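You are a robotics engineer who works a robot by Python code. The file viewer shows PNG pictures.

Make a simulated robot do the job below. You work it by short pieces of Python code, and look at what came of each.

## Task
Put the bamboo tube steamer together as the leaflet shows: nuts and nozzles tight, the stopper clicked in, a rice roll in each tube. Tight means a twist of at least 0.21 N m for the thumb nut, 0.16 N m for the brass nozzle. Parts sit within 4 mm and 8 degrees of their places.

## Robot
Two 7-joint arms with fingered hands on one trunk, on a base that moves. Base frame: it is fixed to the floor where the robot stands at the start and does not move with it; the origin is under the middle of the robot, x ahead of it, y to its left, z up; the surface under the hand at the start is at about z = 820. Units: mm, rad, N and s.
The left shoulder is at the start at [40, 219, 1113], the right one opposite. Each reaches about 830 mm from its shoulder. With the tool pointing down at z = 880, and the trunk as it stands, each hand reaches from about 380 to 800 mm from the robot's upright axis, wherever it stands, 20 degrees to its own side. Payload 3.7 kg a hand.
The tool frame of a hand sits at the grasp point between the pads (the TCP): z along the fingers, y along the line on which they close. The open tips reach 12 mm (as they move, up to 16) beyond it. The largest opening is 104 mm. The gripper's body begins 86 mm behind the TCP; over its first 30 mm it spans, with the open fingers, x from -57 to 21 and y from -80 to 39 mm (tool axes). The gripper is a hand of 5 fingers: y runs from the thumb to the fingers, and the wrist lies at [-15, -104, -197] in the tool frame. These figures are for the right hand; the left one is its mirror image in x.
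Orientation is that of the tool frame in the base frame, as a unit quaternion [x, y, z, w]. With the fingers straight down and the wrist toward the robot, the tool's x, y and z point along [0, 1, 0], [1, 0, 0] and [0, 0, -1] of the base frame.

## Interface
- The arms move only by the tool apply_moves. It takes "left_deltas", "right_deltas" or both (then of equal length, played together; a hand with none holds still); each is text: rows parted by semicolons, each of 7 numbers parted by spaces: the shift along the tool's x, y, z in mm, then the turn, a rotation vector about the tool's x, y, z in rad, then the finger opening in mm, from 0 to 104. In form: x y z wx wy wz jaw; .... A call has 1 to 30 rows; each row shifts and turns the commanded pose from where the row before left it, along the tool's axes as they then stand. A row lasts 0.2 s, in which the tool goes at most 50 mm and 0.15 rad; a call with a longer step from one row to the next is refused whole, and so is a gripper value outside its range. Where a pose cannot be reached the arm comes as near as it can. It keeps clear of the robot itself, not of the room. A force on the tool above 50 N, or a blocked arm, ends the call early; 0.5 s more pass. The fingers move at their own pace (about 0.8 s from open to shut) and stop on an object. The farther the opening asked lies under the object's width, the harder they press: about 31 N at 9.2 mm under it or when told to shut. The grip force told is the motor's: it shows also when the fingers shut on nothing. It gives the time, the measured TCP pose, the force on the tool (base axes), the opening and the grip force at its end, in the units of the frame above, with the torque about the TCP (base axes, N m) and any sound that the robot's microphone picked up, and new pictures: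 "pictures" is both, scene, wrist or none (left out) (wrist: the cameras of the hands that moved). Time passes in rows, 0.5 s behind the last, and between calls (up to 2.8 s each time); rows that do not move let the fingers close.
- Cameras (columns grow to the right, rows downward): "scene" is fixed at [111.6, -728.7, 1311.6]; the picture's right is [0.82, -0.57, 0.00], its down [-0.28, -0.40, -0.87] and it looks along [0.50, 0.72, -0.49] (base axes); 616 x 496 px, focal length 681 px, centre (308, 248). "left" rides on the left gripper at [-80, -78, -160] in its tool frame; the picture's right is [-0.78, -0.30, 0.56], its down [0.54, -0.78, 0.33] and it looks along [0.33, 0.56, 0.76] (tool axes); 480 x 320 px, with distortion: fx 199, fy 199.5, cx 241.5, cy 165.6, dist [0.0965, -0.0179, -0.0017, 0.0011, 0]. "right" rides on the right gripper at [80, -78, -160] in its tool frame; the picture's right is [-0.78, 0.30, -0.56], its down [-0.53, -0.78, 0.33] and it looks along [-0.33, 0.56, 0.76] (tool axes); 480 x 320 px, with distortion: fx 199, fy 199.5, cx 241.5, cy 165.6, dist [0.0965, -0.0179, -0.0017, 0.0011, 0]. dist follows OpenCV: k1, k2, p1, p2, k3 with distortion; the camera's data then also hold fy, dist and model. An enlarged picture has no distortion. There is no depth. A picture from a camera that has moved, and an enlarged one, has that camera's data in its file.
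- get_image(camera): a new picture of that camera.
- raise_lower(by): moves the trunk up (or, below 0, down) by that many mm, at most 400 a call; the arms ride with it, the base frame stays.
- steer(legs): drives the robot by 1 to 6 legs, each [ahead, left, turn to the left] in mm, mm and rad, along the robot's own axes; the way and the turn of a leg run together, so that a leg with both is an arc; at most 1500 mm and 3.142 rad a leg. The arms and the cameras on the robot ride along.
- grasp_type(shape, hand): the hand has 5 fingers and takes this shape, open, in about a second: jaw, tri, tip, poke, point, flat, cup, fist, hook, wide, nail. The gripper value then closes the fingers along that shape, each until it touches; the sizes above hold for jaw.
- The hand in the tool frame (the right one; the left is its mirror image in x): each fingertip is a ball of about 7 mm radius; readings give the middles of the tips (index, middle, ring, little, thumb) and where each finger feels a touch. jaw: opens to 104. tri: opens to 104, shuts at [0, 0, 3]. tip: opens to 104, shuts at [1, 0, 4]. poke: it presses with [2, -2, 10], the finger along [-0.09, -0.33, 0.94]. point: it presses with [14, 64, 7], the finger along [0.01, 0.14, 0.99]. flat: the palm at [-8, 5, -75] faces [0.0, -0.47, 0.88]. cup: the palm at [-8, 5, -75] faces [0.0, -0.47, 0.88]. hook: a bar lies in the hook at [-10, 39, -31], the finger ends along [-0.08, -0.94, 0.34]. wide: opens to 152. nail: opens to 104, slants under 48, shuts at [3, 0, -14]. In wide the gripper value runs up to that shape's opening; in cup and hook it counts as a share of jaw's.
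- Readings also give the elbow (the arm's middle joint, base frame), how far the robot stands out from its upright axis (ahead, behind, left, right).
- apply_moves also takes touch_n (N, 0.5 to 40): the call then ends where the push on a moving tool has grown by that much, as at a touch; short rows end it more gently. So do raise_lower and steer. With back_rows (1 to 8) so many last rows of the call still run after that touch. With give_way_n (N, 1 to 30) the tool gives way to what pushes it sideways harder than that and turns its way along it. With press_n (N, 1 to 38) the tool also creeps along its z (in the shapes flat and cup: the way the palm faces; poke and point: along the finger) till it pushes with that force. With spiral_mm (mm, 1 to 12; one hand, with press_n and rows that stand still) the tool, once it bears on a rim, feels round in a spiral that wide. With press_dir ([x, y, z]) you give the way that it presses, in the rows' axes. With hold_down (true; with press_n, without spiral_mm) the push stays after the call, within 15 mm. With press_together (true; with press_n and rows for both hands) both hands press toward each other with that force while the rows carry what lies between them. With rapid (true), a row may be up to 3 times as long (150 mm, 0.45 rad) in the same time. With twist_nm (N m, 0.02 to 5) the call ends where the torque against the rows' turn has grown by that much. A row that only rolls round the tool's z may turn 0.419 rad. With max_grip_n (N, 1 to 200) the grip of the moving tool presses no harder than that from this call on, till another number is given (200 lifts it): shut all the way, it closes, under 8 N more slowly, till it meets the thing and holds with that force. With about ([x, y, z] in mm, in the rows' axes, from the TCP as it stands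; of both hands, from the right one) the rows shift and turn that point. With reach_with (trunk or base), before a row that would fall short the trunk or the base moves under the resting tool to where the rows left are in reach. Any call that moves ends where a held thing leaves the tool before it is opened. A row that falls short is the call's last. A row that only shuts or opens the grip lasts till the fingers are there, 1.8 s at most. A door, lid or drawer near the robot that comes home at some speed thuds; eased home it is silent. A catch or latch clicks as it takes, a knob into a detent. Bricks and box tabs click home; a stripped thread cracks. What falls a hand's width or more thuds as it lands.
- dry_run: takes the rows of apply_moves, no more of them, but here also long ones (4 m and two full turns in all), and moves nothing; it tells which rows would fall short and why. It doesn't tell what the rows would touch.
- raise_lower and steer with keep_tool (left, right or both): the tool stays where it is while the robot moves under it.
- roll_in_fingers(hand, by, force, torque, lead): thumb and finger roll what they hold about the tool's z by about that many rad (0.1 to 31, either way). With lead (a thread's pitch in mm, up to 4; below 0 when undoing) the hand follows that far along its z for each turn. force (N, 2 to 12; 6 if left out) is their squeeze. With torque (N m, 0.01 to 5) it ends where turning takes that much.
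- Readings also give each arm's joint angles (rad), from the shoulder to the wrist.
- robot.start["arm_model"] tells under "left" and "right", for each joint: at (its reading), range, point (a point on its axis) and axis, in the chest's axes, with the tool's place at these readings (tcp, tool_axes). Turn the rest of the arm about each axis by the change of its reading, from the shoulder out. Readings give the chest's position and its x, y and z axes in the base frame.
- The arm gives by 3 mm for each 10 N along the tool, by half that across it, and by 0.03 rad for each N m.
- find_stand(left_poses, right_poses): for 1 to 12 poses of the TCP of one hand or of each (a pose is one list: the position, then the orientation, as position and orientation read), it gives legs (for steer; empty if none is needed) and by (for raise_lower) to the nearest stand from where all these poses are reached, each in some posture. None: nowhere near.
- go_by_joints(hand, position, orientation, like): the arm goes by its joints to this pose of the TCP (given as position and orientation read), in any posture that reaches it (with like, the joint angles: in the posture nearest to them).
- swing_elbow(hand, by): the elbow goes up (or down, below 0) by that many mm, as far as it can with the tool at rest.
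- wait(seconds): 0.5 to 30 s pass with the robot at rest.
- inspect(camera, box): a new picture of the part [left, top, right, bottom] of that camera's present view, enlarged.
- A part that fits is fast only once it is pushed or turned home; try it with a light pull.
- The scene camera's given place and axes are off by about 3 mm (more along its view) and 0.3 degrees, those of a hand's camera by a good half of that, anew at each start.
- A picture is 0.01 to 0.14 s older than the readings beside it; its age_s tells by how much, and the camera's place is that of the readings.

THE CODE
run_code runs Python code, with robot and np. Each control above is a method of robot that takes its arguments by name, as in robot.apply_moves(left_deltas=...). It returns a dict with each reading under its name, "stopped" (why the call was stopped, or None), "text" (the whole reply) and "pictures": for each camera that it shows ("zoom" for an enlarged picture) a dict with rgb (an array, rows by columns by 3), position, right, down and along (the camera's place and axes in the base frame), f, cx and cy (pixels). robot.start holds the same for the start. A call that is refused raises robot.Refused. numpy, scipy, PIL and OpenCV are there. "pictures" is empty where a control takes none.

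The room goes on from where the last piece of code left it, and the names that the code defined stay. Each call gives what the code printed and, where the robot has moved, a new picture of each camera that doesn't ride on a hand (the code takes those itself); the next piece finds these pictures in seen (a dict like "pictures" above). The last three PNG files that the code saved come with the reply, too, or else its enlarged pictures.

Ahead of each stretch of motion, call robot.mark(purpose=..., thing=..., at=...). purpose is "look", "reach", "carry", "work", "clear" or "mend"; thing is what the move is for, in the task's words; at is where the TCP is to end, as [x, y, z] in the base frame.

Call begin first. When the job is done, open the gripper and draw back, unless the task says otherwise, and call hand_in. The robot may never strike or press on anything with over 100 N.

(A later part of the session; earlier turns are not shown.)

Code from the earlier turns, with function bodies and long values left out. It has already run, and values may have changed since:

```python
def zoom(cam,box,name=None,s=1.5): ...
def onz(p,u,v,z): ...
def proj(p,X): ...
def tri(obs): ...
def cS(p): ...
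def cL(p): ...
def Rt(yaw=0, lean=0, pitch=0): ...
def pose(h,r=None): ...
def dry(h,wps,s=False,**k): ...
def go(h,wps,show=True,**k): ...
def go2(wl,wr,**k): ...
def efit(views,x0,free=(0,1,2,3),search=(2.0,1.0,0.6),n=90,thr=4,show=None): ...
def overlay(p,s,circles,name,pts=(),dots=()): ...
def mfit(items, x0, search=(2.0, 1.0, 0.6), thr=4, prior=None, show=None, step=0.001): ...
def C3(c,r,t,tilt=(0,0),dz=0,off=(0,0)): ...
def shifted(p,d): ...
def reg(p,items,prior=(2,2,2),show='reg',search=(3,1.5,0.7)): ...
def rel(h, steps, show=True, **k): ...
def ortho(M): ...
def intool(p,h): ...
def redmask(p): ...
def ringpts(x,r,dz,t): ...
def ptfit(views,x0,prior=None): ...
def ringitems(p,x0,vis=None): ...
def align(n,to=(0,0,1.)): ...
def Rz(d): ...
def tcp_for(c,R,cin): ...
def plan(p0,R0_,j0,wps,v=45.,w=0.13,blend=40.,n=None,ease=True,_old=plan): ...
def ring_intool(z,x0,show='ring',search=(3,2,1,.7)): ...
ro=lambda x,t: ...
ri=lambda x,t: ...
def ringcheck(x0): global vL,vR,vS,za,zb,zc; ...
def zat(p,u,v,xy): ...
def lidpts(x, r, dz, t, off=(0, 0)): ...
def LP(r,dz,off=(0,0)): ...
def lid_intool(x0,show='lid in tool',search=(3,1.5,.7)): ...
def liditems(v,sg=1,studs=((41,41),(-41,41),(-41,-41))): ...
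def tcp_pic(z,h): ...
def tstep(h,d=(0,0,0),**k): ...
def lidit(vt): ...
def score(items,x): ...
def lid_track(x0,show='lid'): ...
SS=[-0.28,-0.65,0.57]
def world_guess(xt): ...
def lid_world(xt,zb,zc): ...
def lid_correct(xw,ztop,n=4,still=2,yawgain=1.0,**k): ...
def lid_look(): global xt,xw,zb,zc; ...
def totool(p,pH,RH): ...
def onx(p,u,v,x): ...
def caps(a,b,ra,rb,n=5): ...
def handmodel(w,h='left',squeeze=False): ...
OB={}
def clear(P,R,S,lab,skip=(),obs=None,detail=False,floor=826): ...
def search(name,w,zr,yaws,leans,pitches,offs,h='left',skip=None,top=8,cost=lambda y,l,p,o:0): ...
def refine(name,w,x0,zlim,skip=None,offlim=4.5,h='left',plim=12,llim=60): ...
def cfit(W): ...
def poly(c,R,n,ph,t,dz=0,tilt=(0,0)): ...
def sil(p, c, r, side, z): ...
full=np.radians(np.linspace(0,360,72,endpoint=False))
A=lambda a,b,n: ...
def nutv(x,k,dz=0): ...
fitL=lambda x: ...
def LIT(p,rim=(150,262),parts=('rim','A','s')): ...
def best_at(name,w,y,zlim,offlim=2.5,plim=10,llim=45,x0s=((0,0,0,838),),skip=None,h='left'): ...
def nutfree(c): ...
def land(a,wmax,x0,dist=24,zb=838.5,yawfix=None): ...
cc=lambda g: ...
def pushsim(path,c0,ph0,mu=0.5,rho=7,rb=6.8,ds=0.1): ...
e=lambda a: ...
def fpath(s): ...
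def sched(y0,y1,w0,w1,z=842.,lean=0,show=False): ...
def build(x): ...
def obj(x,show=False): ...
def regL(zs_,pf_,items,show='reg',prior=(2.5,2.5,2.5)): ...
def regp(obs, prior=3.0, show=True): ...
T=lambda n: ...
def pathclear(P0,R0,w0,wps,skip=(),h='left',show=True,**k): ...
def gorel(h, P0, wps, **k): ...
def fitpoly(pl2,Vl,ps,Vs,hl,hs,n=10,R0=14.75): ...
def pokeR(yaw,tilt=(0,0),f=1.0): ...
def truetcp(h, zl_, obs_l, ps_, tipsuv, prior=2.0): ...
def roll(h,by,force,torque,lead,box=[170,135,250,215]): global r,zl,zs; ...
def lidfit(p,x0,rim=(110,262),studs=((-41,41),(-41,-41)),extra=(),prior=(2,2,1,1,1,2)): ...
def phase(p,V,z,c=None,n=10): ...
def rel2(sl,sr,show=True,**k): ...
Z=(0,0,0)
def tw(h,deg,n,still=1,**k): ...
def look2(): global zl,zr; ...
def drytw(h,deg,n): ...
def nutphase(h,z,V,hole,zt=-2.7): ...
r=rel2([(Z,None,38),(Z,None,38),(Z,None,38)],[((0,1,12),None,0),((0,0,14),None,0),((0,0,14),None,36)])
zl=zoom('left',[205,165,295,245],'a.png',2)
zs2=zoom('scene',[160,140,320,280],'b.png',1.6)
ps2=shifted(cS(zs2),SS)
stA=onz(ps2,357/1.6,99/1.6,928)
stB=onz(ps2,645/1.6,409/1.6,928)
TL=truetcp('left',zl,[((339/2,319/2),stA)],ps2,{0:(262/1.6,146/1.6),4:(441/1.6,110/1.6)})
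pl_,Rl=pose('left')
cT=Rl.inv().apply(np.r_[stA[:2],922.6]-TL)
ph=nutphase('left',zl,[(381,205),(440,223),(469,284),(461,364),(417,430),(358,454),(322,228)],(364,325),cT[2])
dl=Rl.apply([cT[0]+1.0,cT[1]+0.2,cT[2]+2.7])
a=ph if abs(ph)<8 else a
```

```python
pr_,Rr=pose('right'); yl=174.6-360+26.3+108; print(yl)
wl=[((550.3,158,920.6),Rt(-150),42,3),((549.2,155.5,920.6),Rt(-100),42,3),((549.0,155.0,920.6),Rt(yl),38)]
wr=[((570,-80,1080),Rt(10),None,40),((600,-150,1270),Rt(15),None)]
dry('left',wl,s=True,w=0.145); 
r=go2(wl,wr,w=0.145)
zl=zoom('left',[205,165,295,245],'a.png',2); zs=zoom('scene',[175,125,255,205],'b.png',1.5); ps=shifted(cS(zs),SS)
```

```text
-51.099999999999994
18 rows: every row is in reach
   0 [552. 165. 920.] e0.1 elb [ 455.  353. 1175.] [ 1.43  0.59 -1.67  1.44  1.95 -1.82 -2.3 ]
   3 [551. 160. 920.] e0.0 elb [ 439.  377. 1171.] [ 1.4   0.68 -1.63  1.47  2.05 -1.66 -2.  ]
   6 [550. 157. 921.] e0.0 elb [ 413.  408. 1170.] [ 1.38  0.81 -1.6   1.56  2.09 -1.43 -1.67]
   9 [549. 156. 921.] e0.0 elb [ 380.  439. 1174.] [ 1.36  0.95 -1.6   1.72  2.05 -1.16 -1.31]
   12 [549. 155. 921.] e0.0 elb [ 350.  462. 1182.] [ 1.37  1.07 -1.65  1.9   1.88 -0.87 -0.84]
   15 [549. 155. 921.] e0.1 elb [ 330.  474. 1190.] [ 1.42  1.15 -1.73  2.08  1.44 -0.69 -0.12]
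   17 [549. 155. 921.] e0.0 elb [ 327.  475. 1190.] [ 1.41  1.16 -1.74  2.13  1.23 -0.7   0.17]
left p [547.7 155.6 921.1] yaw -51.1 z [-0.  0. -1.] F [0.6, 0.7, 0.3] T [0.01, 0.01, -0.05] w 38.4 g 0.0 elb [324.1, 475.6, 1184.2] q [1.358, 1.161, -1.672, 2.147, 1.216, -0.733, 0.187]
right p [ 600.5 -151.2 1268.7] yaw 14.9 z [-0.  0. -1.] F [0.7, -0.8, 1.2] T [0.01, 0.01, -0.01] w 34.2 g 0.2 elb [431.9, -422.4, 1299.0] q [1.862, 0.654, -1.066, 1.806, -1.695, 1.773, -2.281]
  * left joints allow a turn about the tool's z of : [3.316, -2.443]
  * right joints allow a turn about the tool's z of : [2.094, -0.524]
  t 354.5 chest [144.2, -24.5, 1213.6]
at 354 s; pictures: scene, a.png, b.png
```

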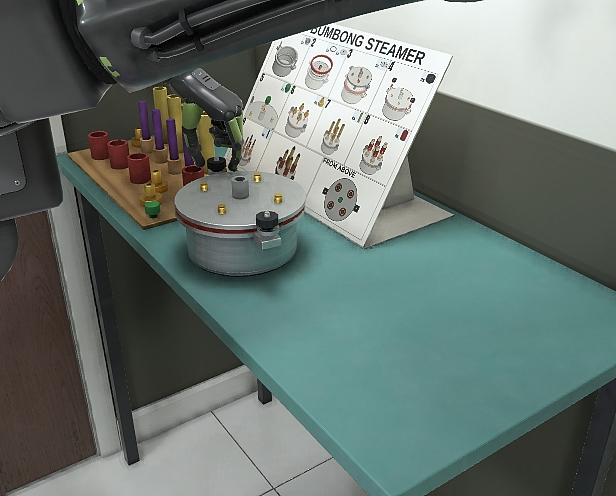

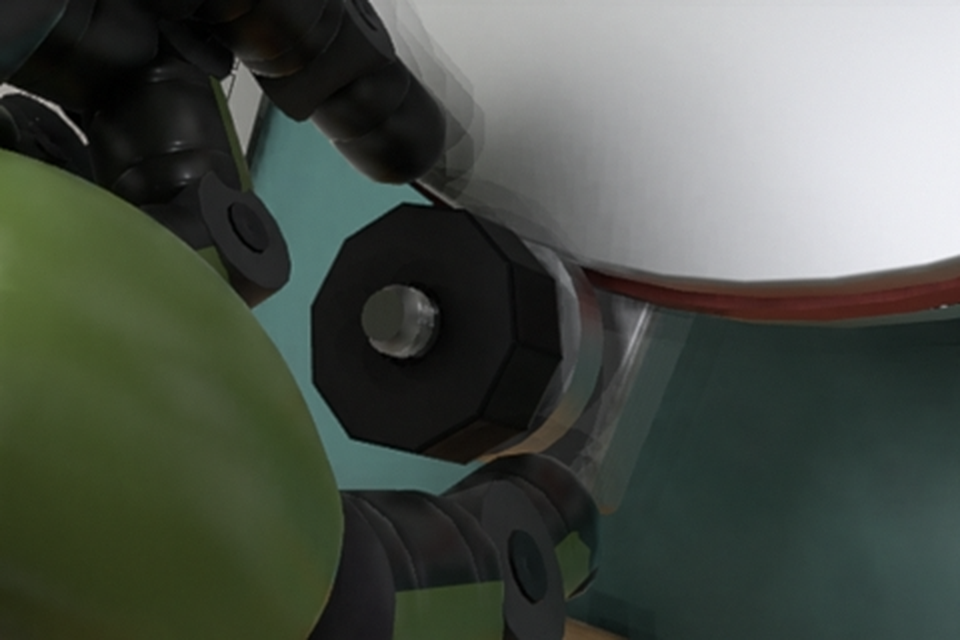

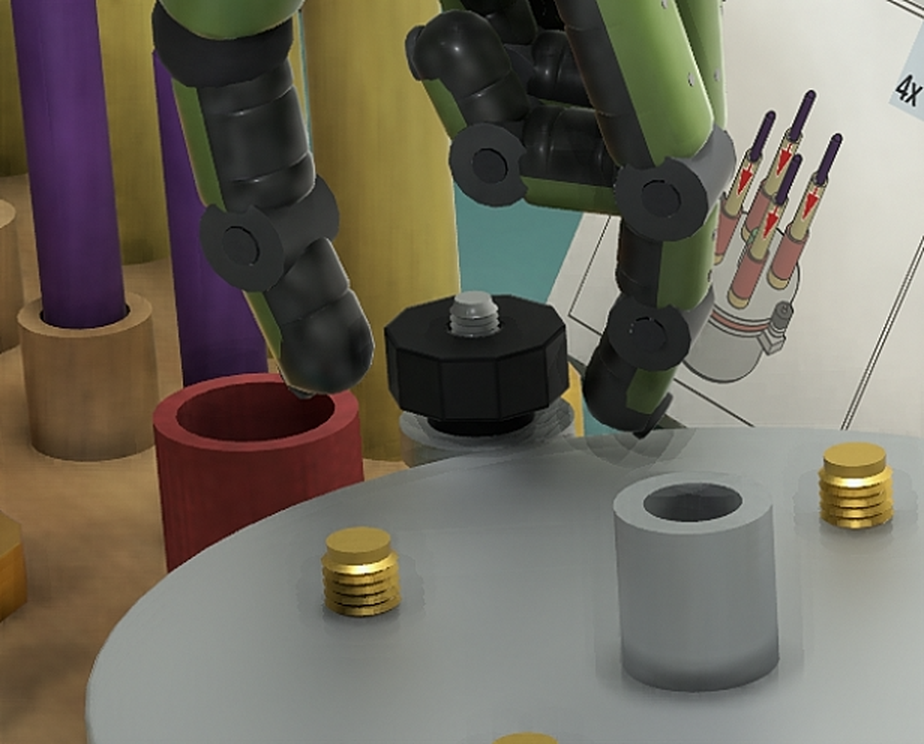

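```python
stA=onz(ps,473/1.5,299/1.5,928)
TL=truetcp('left',zl,[((383/2,320/2),stA)],ps,{4:(327/1.5,346/1.5),0:(627/1.5,390/1.5)})
pl_,Rl=pose('left'); cT=Rl.inv().apply(np.r_[stA[:2],922.6]-TL); print(cT)
dl=Rl.apply([cT[0]+1.2,cT[1]+0.3,cT[2]+2.7]); print(dl)
r=rel('left',[(dl,None,38),(Z,None,38)]+[(Z,None,0)]*4,max_grip_n=17)
zl=zoom('left',[205,165,295,245],'b.png',2); print(r['left_fingertips'][0],r['left_fingertips'][4])
if r['left_gripper_width']>21.5:
    r=tw('left',27,8,still=0,twist_nm=0.28)
    zl=zoom('left',[205,165,295,245],'a.png',2)
```

```text
true tcp [548.09 152.61 920.69] d [ 0.83 -1.52 -0.47] res [0.13 0.07 0.28 0.03 0.12 0.2 ]
[ 2.14 -1.48 -1.9 ]
[ 1.86  3.02 -0.79]
left p [550.8 158.9 919.9] yaw -51.1 z [ 0.  0. -1.] F [1.6, 1.0, -0.5] T [-0.02, -0.06, 0.02] w 24.5 g 16.9 elb [322.3, 476.4, 1182.1] q [1.356, 1.166, -1.672, 2.136, 1.23, -0.726, 0.164]
  * left_mean force : [1.16, 0.23, 0.37]
  * left_touch : [[-2.5, 14.2, 3.6], None, None, None, [-1.0, -13.8, 3.1]]
  * right_mean force : [0.09, 0.0, 0.2]
  * left joints allow a turn about the tool's z of : [3.316, -2.443]
  t 356.8 chest [144.3, -23.4, 1214.3]
[-0.5, 19.2, 4.4] [-0.1, -19.0, 3.4]
left p [549.2 158.4 920.5] yaw -77.7 z [ 0.01  0.   -1.  ] F [1.3, -0.1, -0.2] T [0.0, -0.05, 0.13] w 21.2 g 17.2 elb [339.4, 469.2, 1185.6] q [1.393, 1.107, -1.672, 1.957, 1.785, -0.808, -0.677]
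  * left_touch : [[-1.1, 14.8, 4.2], None, None, None, [-1.9, -14.5, 1.7]]
  * left joints allow a turn about the tool's z of : [2.793, -2.967]
  t 358.9 chest [143.9, -24.5, 1213.6]
tips [-1.3, 15.4, 3.9] [-2.4, -15.1, 1.8]
at 359 s; pictures: scene, b.png, a.png
```

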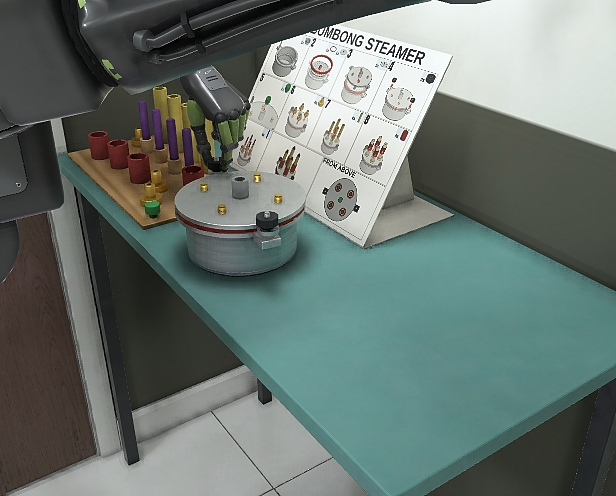

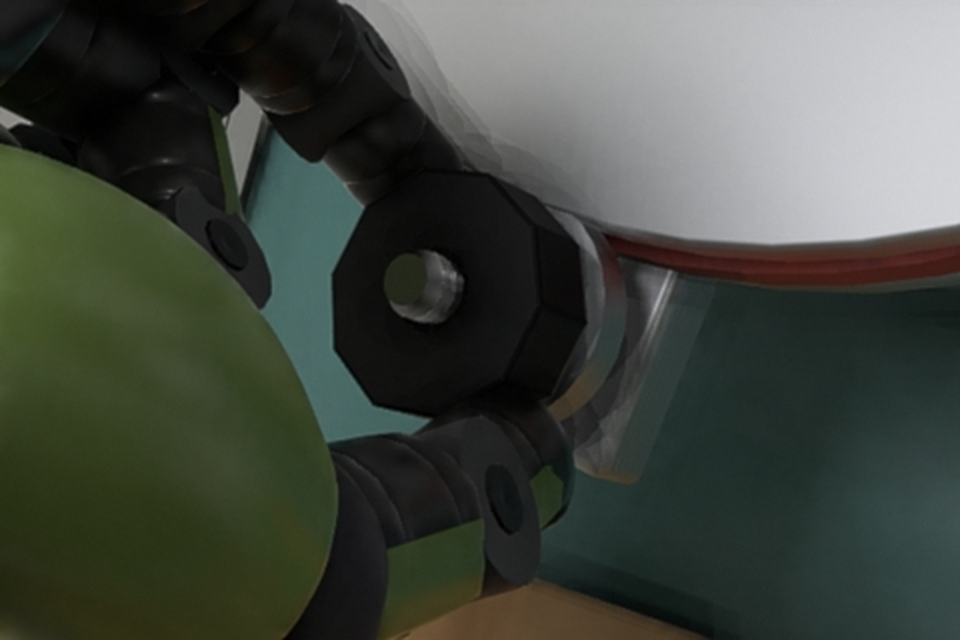

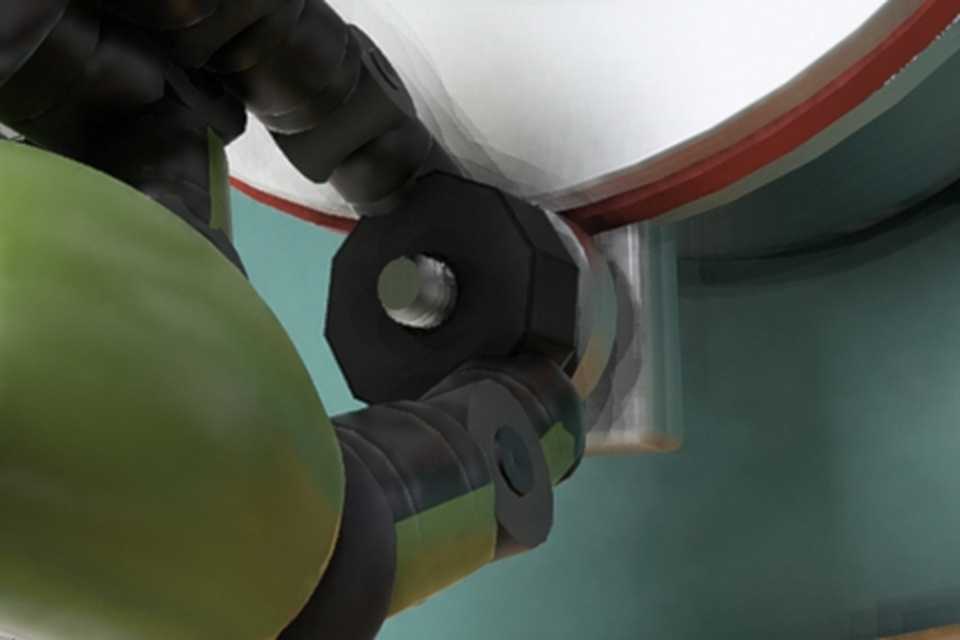

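```python
nutphase('left',zl,[(436,171),(497,189),(531,247),(524,328),(355,399),(325,334),(332,258)],(424,291))
r=tw('left',9,3,still=0,twist_nm=0.16,max_grip_n=19)
zl=zoom('left',[205,165,295,245],'a.png',2)
```

```text
centre in tool [-1.86  1.14 -2.7 ]
centre [-1.78  0.99] R 14.8 vertex phase 8.7 [10. 11.  9.  9.  7.  8.  8.]
left p [550.6 158.8 921. ] yaw -86.6 z [ 0. -0. -1.] F [5.7, -0.1, 0.3] T [-0.06, -0.03, 0.32] w 21.4 g 19.3 elb [350.8, 459.2, 1179.3] q [1.375, 1.066, -1.635, 1.883, 1.901, -0.904, -0.892]
  * left_touch : [[-4.7, 15.1, 4.0], None, None, None, [-3.6, -14.2, 0.9]]
  * left joints allow a turn about the tool's z of : [2.618, -3.142]
  t 360.0 chest [145.8, -24.4, 1213.1]
tips [-3.8, 16.0, 3.5] [-4.9, -15.6, 2.2]
at 360 s; pictures: scene, a.png
```

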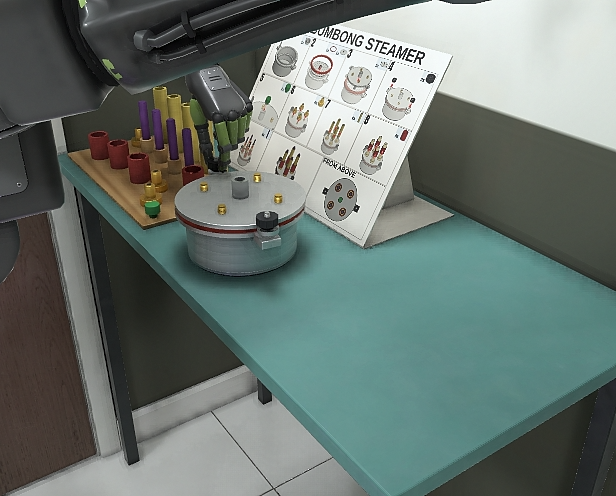

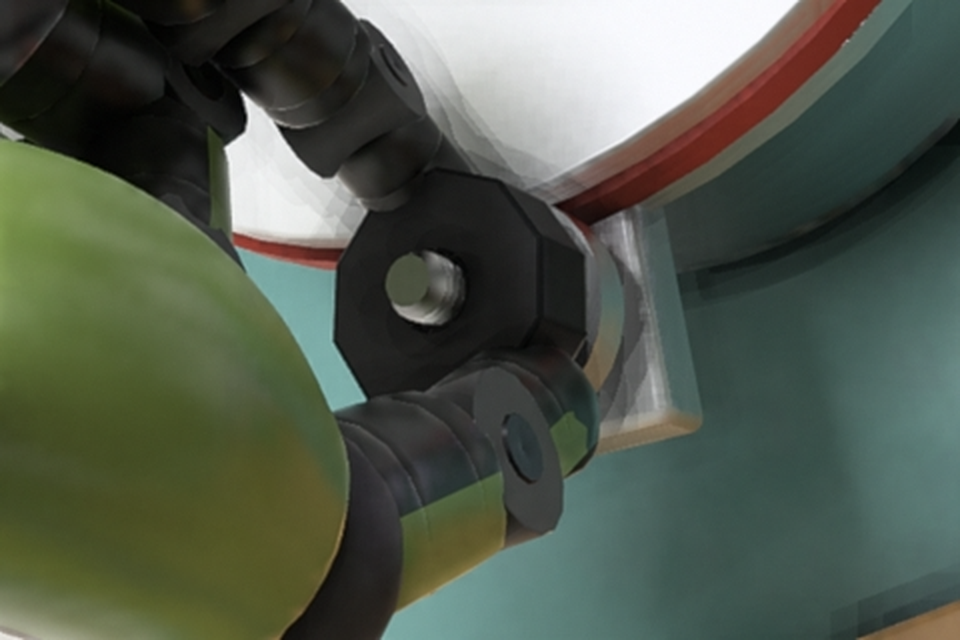

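```python
OB.pop('U2',None); OB['pot']=(530.5,51,93,908); OB['earA']=(548,154,16,928)
robot.mark(purpose='clear',thing='second thumb nut',at=[550,158,950])
r=rel('left',[(Z,None,38),((0,0,14),None,38),((0,0,16),None,38)],max_grip_n=10)
S,lab=handmodel(36)
for y in (-80,-65,-50,-35,-20): print(y,clear(np.array([460,213,845.]),Rt(y),S,lab,('ST',),detail=True))
p,R=pose('left')
wl=[((480,205,945),Rt(-55),38,30),((460,213,872),Rt(-45),38)]
dry('left',wl+[((460,213,845),None,None)],s=True)
robot.mark(purpose='reach',thing='stopper',at=[460,213,845])
r=go('left',wl)
zl=zoom('left',[215,165,305,245],'a.png',2); zs=zoom('scene',[115,160,195,235],'b.png',1.5); ps=shifted(cS(zs),SS)
```

```text
left p [548.3 157.5 950.6] yaw -87.0 z [ 0.01  0.   -1.  ] F [-0.3, -0.7, 0.0] T [-0.01, -0.02, 0.03] w 38.8 g 0.1 elb [345.6, 463.2, 1185.8] q [1.421, 1.084, -1.599, 1.915, 1.92, -0.965, -0.857]
  * left joints allow a turn about the tool's z of : [2.618, -3.142]
  t 362.9 chest [144.1, -24.7, 1212.5]
-80 [('N1f', 'thumb', 7.5), ('floor', 'thumb', 10.2), ('N1', 'thumb', 12.6), ('earA', 'little', 33.9)]
-65 [('floor', 'thumb', 10.2), ('N1f', 'thumb', 13.3), ('N1', 'thumb', 20.9), ('pot', 'index', 35.4)]
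-50 [('floor', 'thumb', 10.2), ('N1f', 'thumb', 19.8), ('N1', 'ring', 25.3), ('S1', 'little', 34.2)]
-35 [('floor', 'thumb', 10.2), ('N1', 'ring', 22.3), ('N1f', 'thumb', 26.5), ('S1', 'little', 34.7)]
-20 [('floor', 'thumb', 10.2), ('N1', 'ring', 20.5), ('N1f', 'thumb', 32.8), ('S1', 'ring', 38.7)]
9 rows: every row is in reach
   0 [543. 161. 950.] e0.0 elb [ 338.  469. 1189.] [ 1.42  1.12 -1.6   1.95  1.9  -0.94 -0.81]
   3 [503. 189. 947.] e0.0 elb [ 272.  497. 1199.] [ 1.42  1.35 -1.66  2.2   1.64 -0.78 -0.39]
   6 [464. 211. 885.] e0.2 elb [ 230.  506. 1194.] [ 1.26  1.47 -1.8   2.33  1.03 -0.57  0.2 ]
   8 [460. 213. 845.] e0.0 elb [ 241.  503. 1182.] [ 1.15  1.42 -1.85  2.27  0.77 -0.49  0.4 ]
left p [459.4 214.  870.6] yaw -45.0 z [-0.01 -0.   -1.  ] F [0.3, -0.2, 0.4] T [0.0, -0.01, -0.01] w 38.8 g 0.1 elb [227.7, 508.5, 1187.3] q [1.159, 1.464, -1.761, 2.334, 0.897, -0.559, 0.323]
  * left joints allow a turn about the tool's z of : [0.0, -0.698]
  t 365.0 chest [142.6, -23.0, 1212.7]
at 365 s; pictures: scene, a.png, b.png
```

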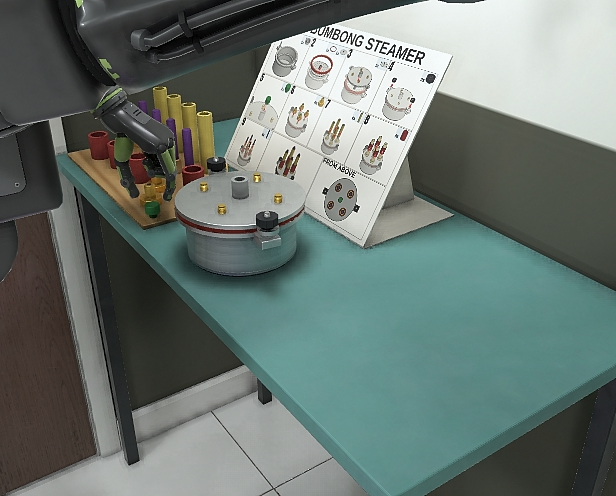

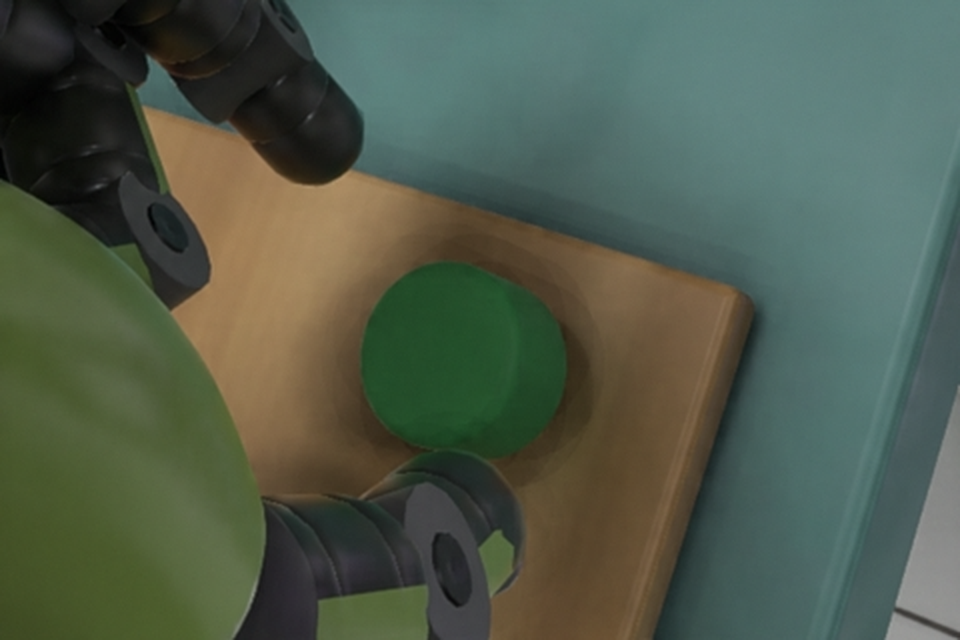

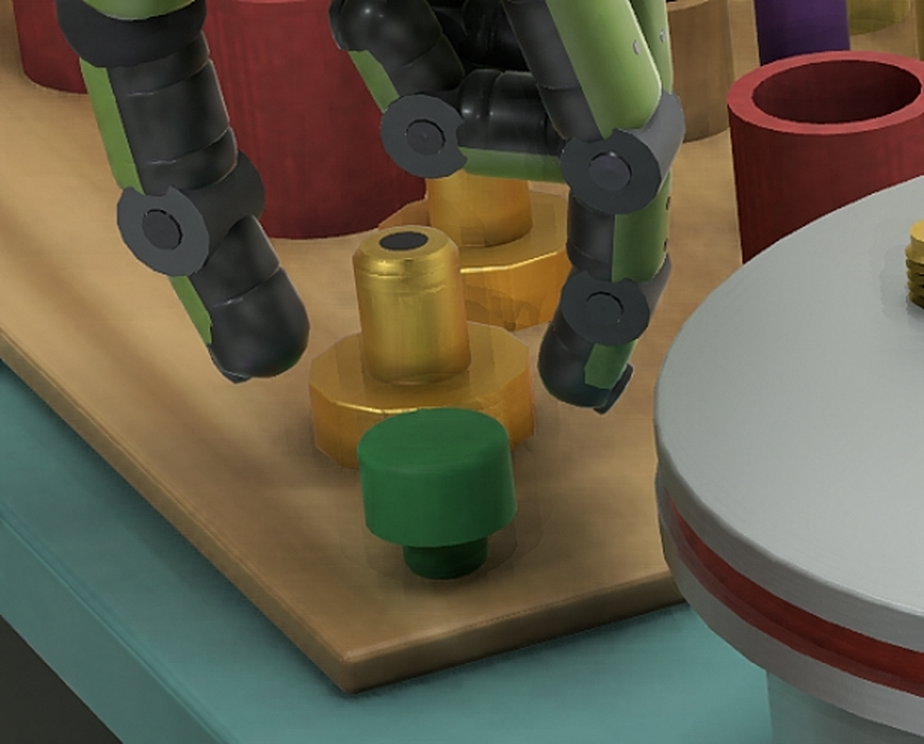

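```python
pl=cL(zl)
def cylitems(p,get,R_,z0,z1,n=12):
    return [(p,(lambda x,t,s=s:sil(p(x) if callable(p) else p,get(x),R_(x),s,t)),np.linspace(z0,z1,n)) for s in(1,-1)]
c0=onz(ps,433/1.5,437/1.5,849.3); print(c0)
xs_=mfit([(ps,lambda x,t:C3((x[0],x[1],x[2]),x[3]-0.3,t),A(5,125,30)),(ps,lambda x,t:C3((x[0],x[1],x[4]),x[3],t),A(190,310,30)),(ps,lambda x,t:C3((x[0],x[1],826),x[5],t),A(190,310,20))]+cylitems(ps,lambda x:x[:2],lambda x:x[3],837,846),[c0[0],c0[1],849,12,834.5,6.5],search=(2,1,.5),show='stopper')
cS_=np.r_[xs_[:3]]
pl2=reg(pl,[(lambda x,t:C3(cS_,xs_[3]-0.3,t),A(-60,80,30)),(lambda x,t:C3((cS_[0],cS_[1],xs_[4]),xs_[3],t),A(140,250,30))],prior=(1.5,1.5,1))
uv=proj(pl2,cS_)[0]; TL=truetcp('left',zl,[(uv,cS_)],ps,{4:(260/1.5,330/1.5),0:(581/1.5,365/1.5)})
pl_,Rl=pose('left'); print('top in tool',Rl.inv().apply(cS_-TL))
overlay(pl2,2,[(*cS_,xs_[3]),(cS_[0],cS_[1],xs_[4],xs_[3])],'a.png'); overlay(ps,1.5,[(*cS_,xs_[3]),(cS_[0],cS_[1],xs_[4],xs_[3]),(cS_[0],cS_[1],826,xs_[5])],'b.png')
```

```text
[460.48 214.35 849.3 ]
stopper [460.8  215.56 848.38  11.89 835.04   5.46] [(29, 0.05), (30, 0.01), (20, 0.03), (12, 0.03), (12, 0.05)]
reg [ 1.69  0.79 -1.  ] [(30, 0.04), (30, 0.02)]
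true tcp [461.33 214.4  868.75] d [ 1.39  0.77 -1.39] res [0.47 0.15 0.5  0.44 0.15 0.28]
top in tool [ 0.58 -1.1  20.38]
at 365 s; pictures: a.png, b.png
```

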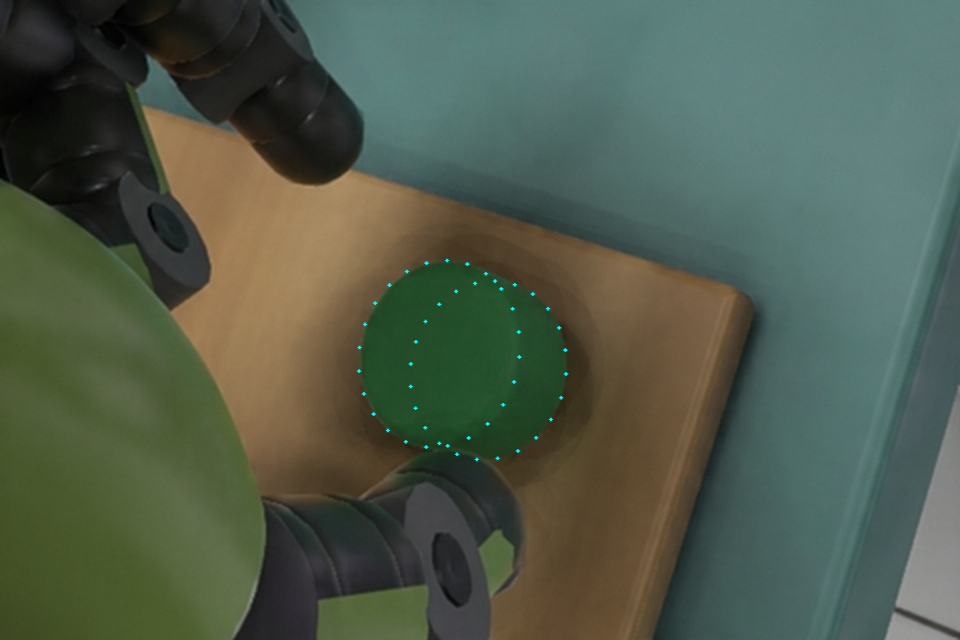

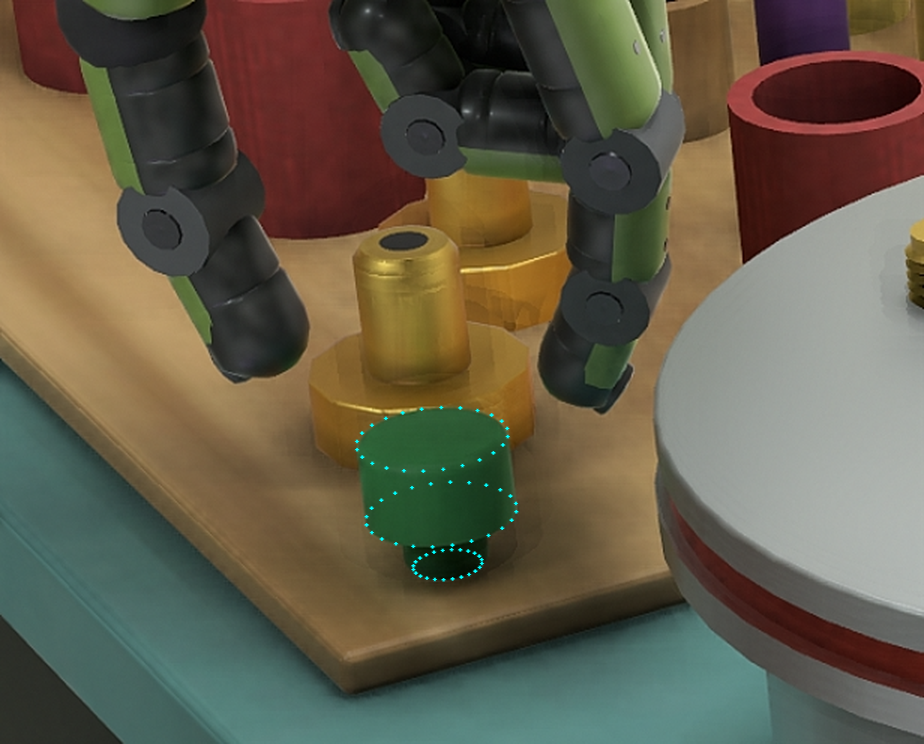

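```python
dl=Rl.apply([1.0,-0.8,0])
r=rel('left',[(dl+[0,0,-11],None,34),((0,0,-9),None,30),((0,0,-3.4),None,30),(Z,None,30)]+[(Z,None,0)]*5,max_grip_n=9)
print(r['left_fingertips'][0],r['left_fingertips'][4])
zl=zoom('left',[205,165,295,245],'a.png',2); zs=zoom('scene',[115,160,195,235],'b.png',1.5); ps=shifted(cS(zs),SS)
zs2=zoom('scene',[160,140,320,280],'c.png',1.6); ps2=shifted(cS(zs2),SS)
```

```text
left p [459.4 214.8 847.7] yaw -45.0 z [-0.01  0.   -1.  ] F [0.3, -0.7, 0.7] T [0.05, 0.01, -0.03] w 19.8 g 8.9 elb [236.1, 507.1, 1181.1] q [1.103, 1.431, -1.777, 2.285, 0.806, -0.51, 0.372]
  * left_mean force : [-0.12, 0.04, 0.01]
  * left_touch : [[-0.3, 12.3, 3.4], None, None, None, [0.2, -12.5, 3.5]]
  * right_mean force : [-0.04, -0.14, 0.0]
  * left joints allow a turn about the tool's z of : [0.0, -2.269]
  t 367.8 chest [142.7, -23.0, 1212.7]
[-1.3, 15.6, 4.2] [0.1, -16.9, 2.6]
at 368 s; pictures: scene, a.png, b.png, c.png
```

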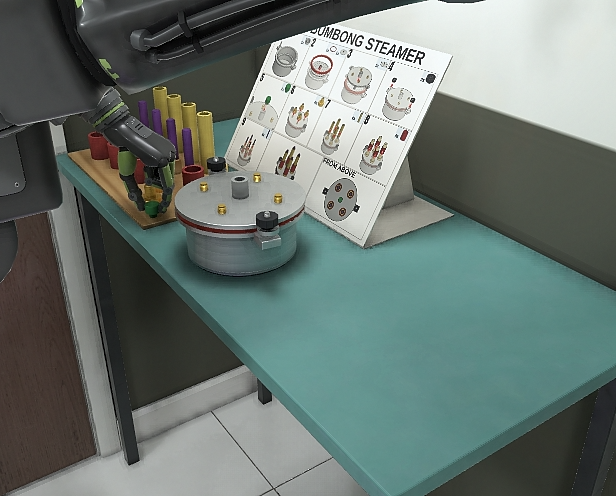

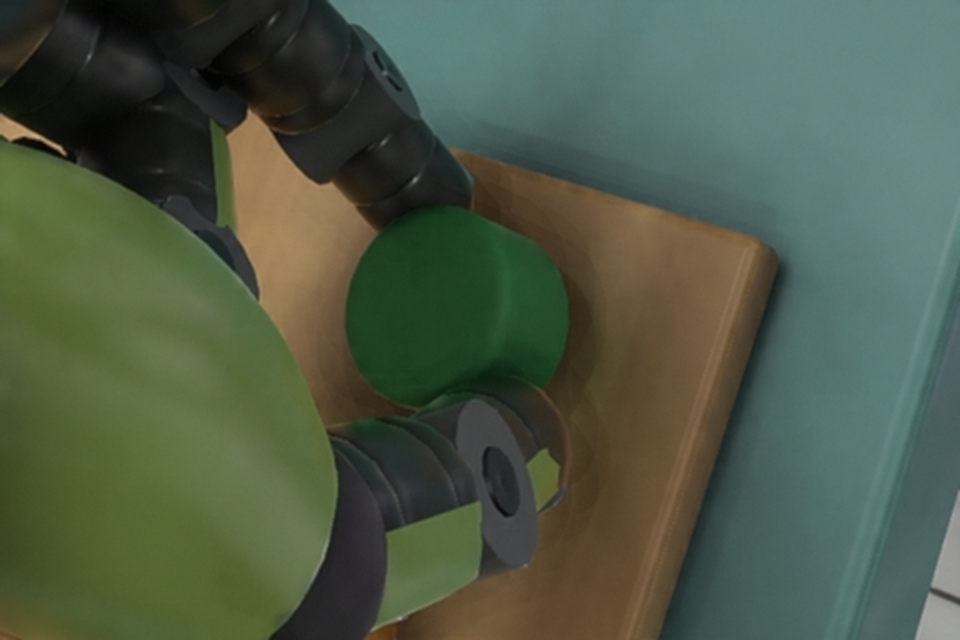

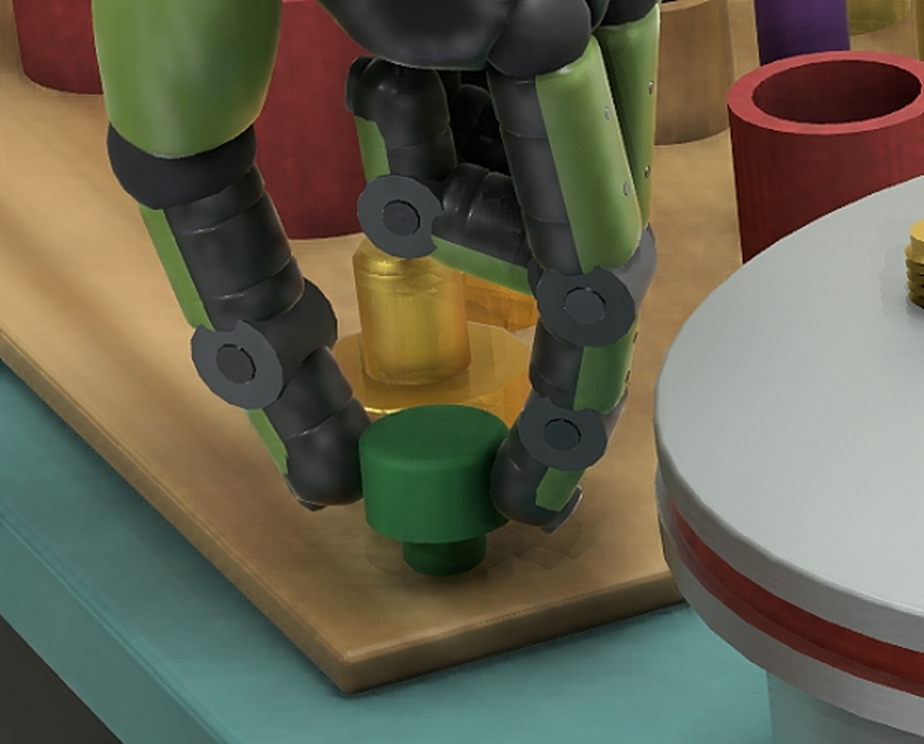

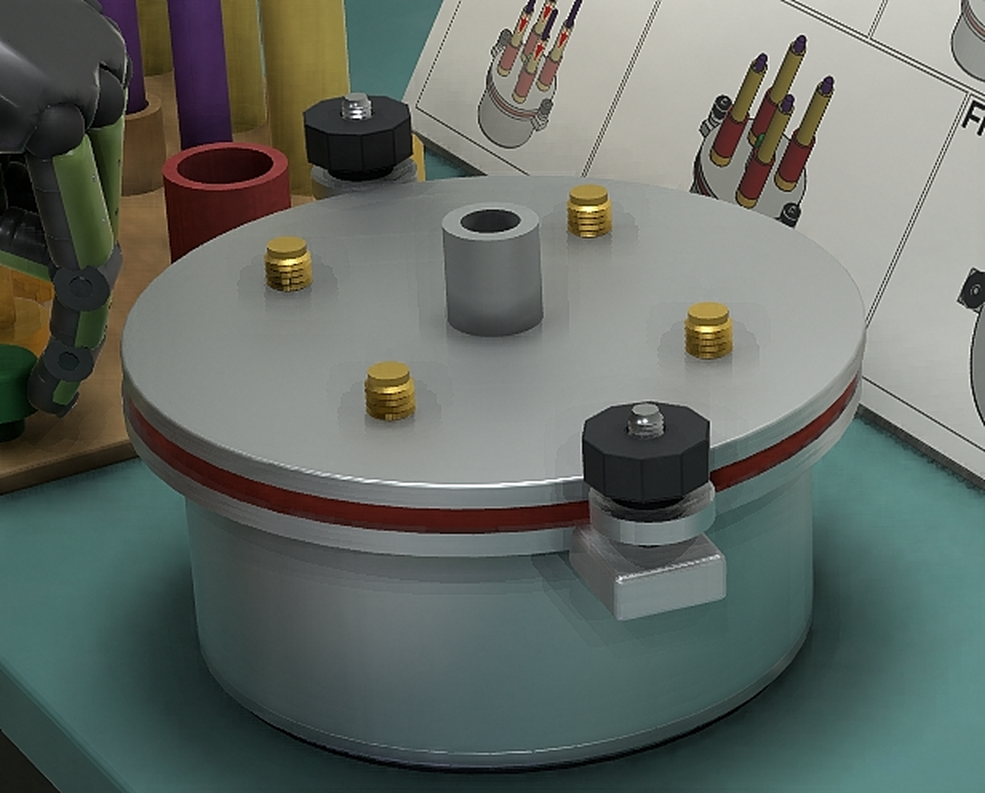

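```python
SO=((-41,41),(-41,-41),(41,41),(41,-41))
def lidall(p,x0,prior=(3,3,0.3,0.5,0.5,2)):
    it=[(p,lambda x,t:lidpts(x,92.6,0,t),A(100,245,70)),(p,lambda x,t:lidpts(x,92.6,0,t),A(290,430,50))]+[(p,lambda x,t,o=o:lidpts(x,4.6,11.3,t,o),full[::3]) for o in SO]+[(p,lambda x,t:lidpts(x,11.9,26.1,t),full[::2]),(p,lambda x,t:lidpts(x,7.4,26.1,t),full[::2])]
    return mfit(it,x0,search=(2,1,0.6),prior=prior,show='lid')
xl=lidall(ps2,np.array([531.5,52,906.4,0,0,-9.8]))
stA=onz(ps2,356/1.6,99/1.6,928); stB=onz(ps2,645/1.6,409/1.6,928); print(stA,stB,(stA+stB)/2)
potc=efit([(ps2,(150,250))],[530.3,51,890,92.6],free=(0,1,3),show='flange low edge')
cTube=lidpts(xl,0,26.1,np.array([0.]))[0]; print(cTube)
overlay(ps2,1.6,[],'a.png',dots=[lidpts(xl,92.6,0,full),lidpts(xl,11.9,26.1,full[::3]),lidpts(xl,7.4,26.1,full[::3])]+[lidpts(xl,4.6,11.3,full[::6],o) for o in SO])
p,R=pose('left')
wl=[(p+[0,0,45],None,None,20),((480,170,965),Rt(-43),None,40),((cTube[0]-1,cTube[1],975),Rt(-40),None,10),((cTube[0]-1,cTube[1],959),Rt(-40),None)]
dry('left',wl,s=True,v=40)
```

```text
lid [531.25  50.76 906.79  -0.05  -0.08  -9.87] [(70, 0.08), (50, 0.09), (24, 0.15), (24, 0.13), (23, 0.15), (23, 0.13), (36, 0.09), (36, 0.09)]
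[547.8  154.18 928.  ] [512.61 -52.15 928.  ] [530.21  51.02 928.  ]
flange low edge [528.75  48.4  890.    92.34] n [24] med 0.03 in 1.00
[531.21  50.78 932.89]
9 rows: every row is in reach
   0 [459. 215. 863.] e0.0 elb [ 233.  506. 1186.] [ 1.14  1.45 -1.77  2.31  0.88 -0.53  0.33]
   3 [478. 173. 952.] e0.0 elb [ 259.  502. 1195.] [ 1.34  1.38 -1.61  2.44  1.07 -0.83  0.44]
   6 [520.  74. 973.] e0.0 elb [ 382.  438. 1178.] [ 1.39  0.94 -1.55  2.34  0.96 -1.07  0.81]
   8 [530.  51. 959.] e0.0 elb [ 403.  417. 1167.] [ 1.36  0.84 -1.56  2.28  0.89 -1.09  0.87]
at 368 s; pictures: scene, a.png
```

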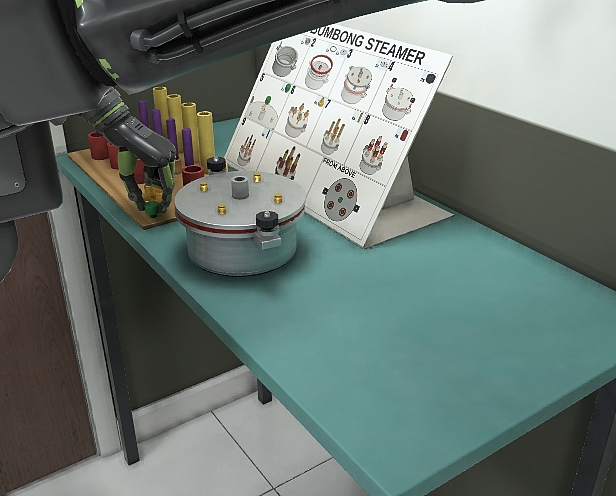

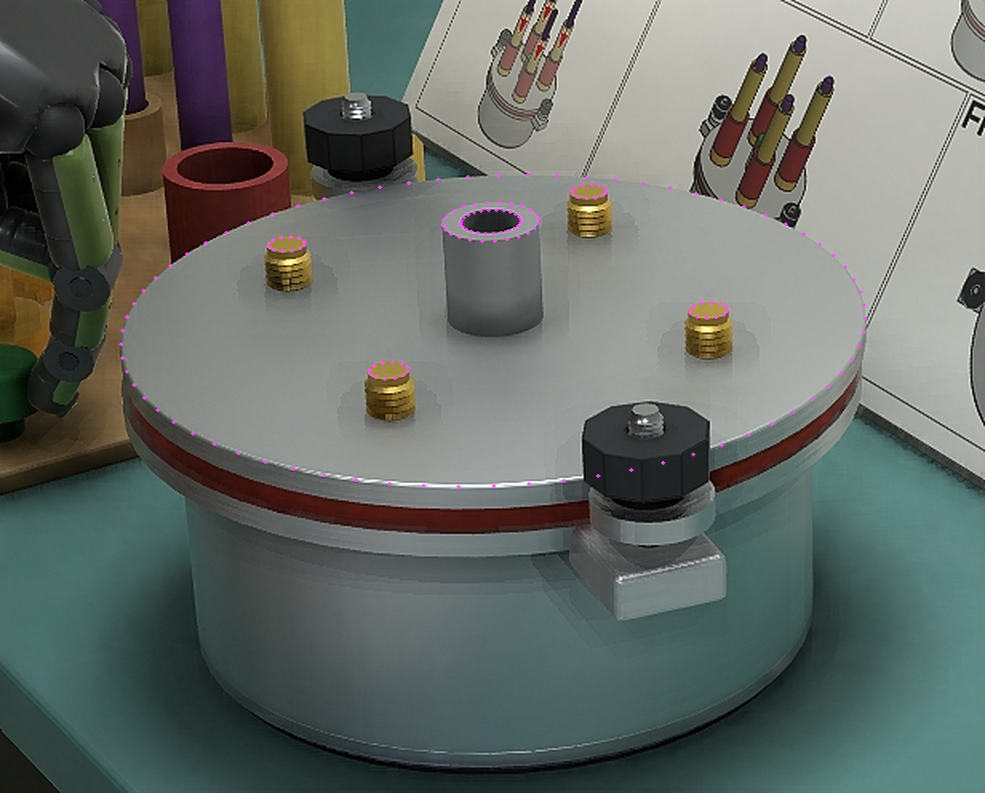

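```python
robot.mark(purpose='carry',thing='stopper',at=[531,51,943])
r=go('left',wl,v=40)
print(r['left_fingertips'][0],r['left_fingertips'][4])
zl=zoom('left',[205,165,295,245],'a.png',2); zs=zoom('scene',[200,135,280,210],'b.png',1.5); ps=shifted(cS(zs),SS)
```

```text
left p [530.4  51.7 960. ] yaw -39.8 z [ 0.  0. -1.] F [-0.2, 0.2, -0.2] T [-0.03, 0.0, 0.0] w 19.9 g 9.2 elb [403.1, 419.6, 1177.1] q [1.41, 0.843, -1.613, 2.295, 0.888, -1.077, 0.899]
  * left_touch : [[-0.1, 12.4, 4.3], None, None, None, [-0.6, -12.2, 3.6]]
  * left joints allow a turn about the tool's z of : [3.84, -1.92]
  t 370.1 chest [145.6, -24.3, 1214.0]
[-1.3, 15.6, 4.2] [-0.4, -17.0, 3.2]
at 370 s; pictures: scene, a.png, b.png
```

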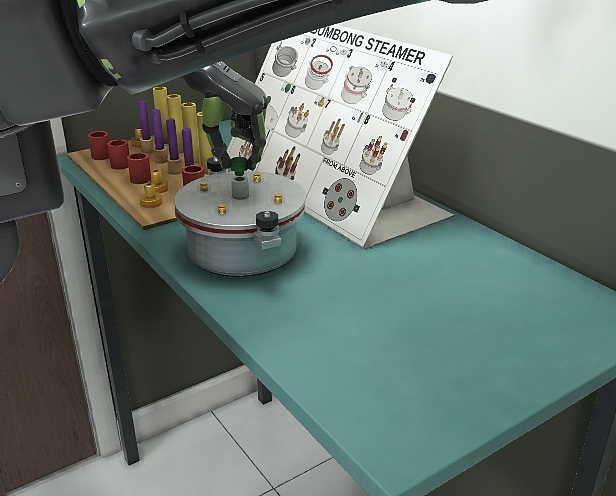

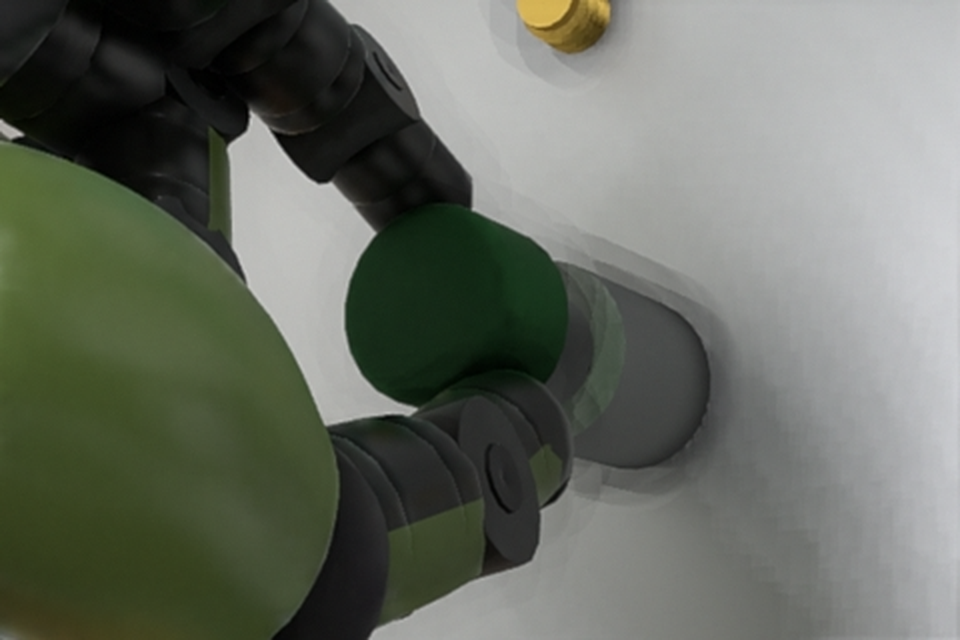

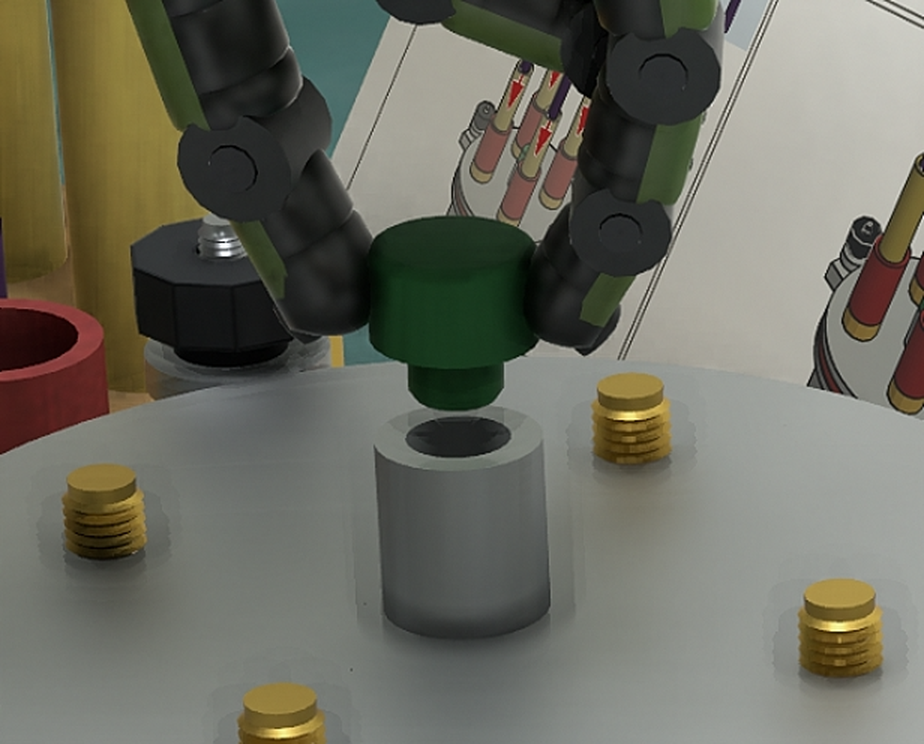

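```python
pl=cL(zl)
pl2=reg(pl,[(lambda x,t:lidpts(xl,11.9,0.3,t),A(115,270,40)),(lambda x,t:lidpts(xl,11.9,26.1,t),A(140,240,20)),(lambda x,t:lidpts(xl,7.4,26.1,t),A(150,230,20)),(lambda x,t:lidpts(xl,4.6,11.3,t,(41,-41)),A(100,280,12))],prior=(1.5,1.5,1))
f_top=lambda x,t:C3(x[:3],11.6,t,x[3:5]); f_low=lambda x,t:C3(x[:3],11.9,t,x[3:5],-13.35); f_tip=lambda x,t:C3(x[:3],5.5,t,x[3:5],-22.4)
x0=np.r_[tri([(pl2,428/2,306/2),(ps,452/1.5,250/1.5)])[0],0,0]; print(x0)
xs2=mfit([(ps,f_top,A(10,120,30)),(ps,f_low,A(180,300,30)),(ps,f_tip,A(190,290,15)),(pl2,f_top,A(-30,70,30)),(pl2,f_low,A(170,260,30))],x0,search=(2,1,.5),show='stopper')
tip_=f_tip(xs2,full).mean(0); print('tip',tip_,'cap low',f_low(xs2,full).mean(0),'tube',cTube)
overlay(pl2,2,[],'a.png',dots=[f_top(xs2,full[::2]),f_low(xs2,full[::2]),lidpts(xl,11.9,26.1,full[::2]),lidpts(xl,11.9,0,full[::2])])
overlay(ps,1.5,[],'b.png',dots=[f_top(xs2,full[::2]),f_low(xs2,full[::2]),f_tip(xs2,full[::4]),lidpts(xl,11.9,26.1,full[::2])])
```

```text
reg [ 2.04 -0.12 -1.47] [(40, 0.05), (11, 0.13), (18, 0.06), (6, 0.17)]
[531.18  50.01 961.43   0.     0.  ]
stopper [531.41  49.72 962.02   0.72   1.02] [(30, 0.05), (30, 0.05), (15, 0.04), (30, 0.03), (30, 0.11)]
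tip [531.01  50.   939.63] cap low [531.17  49.89 948.68] tube [531.21  50.78 932.89]
at 370 s; pictures: a.png, b.png
```

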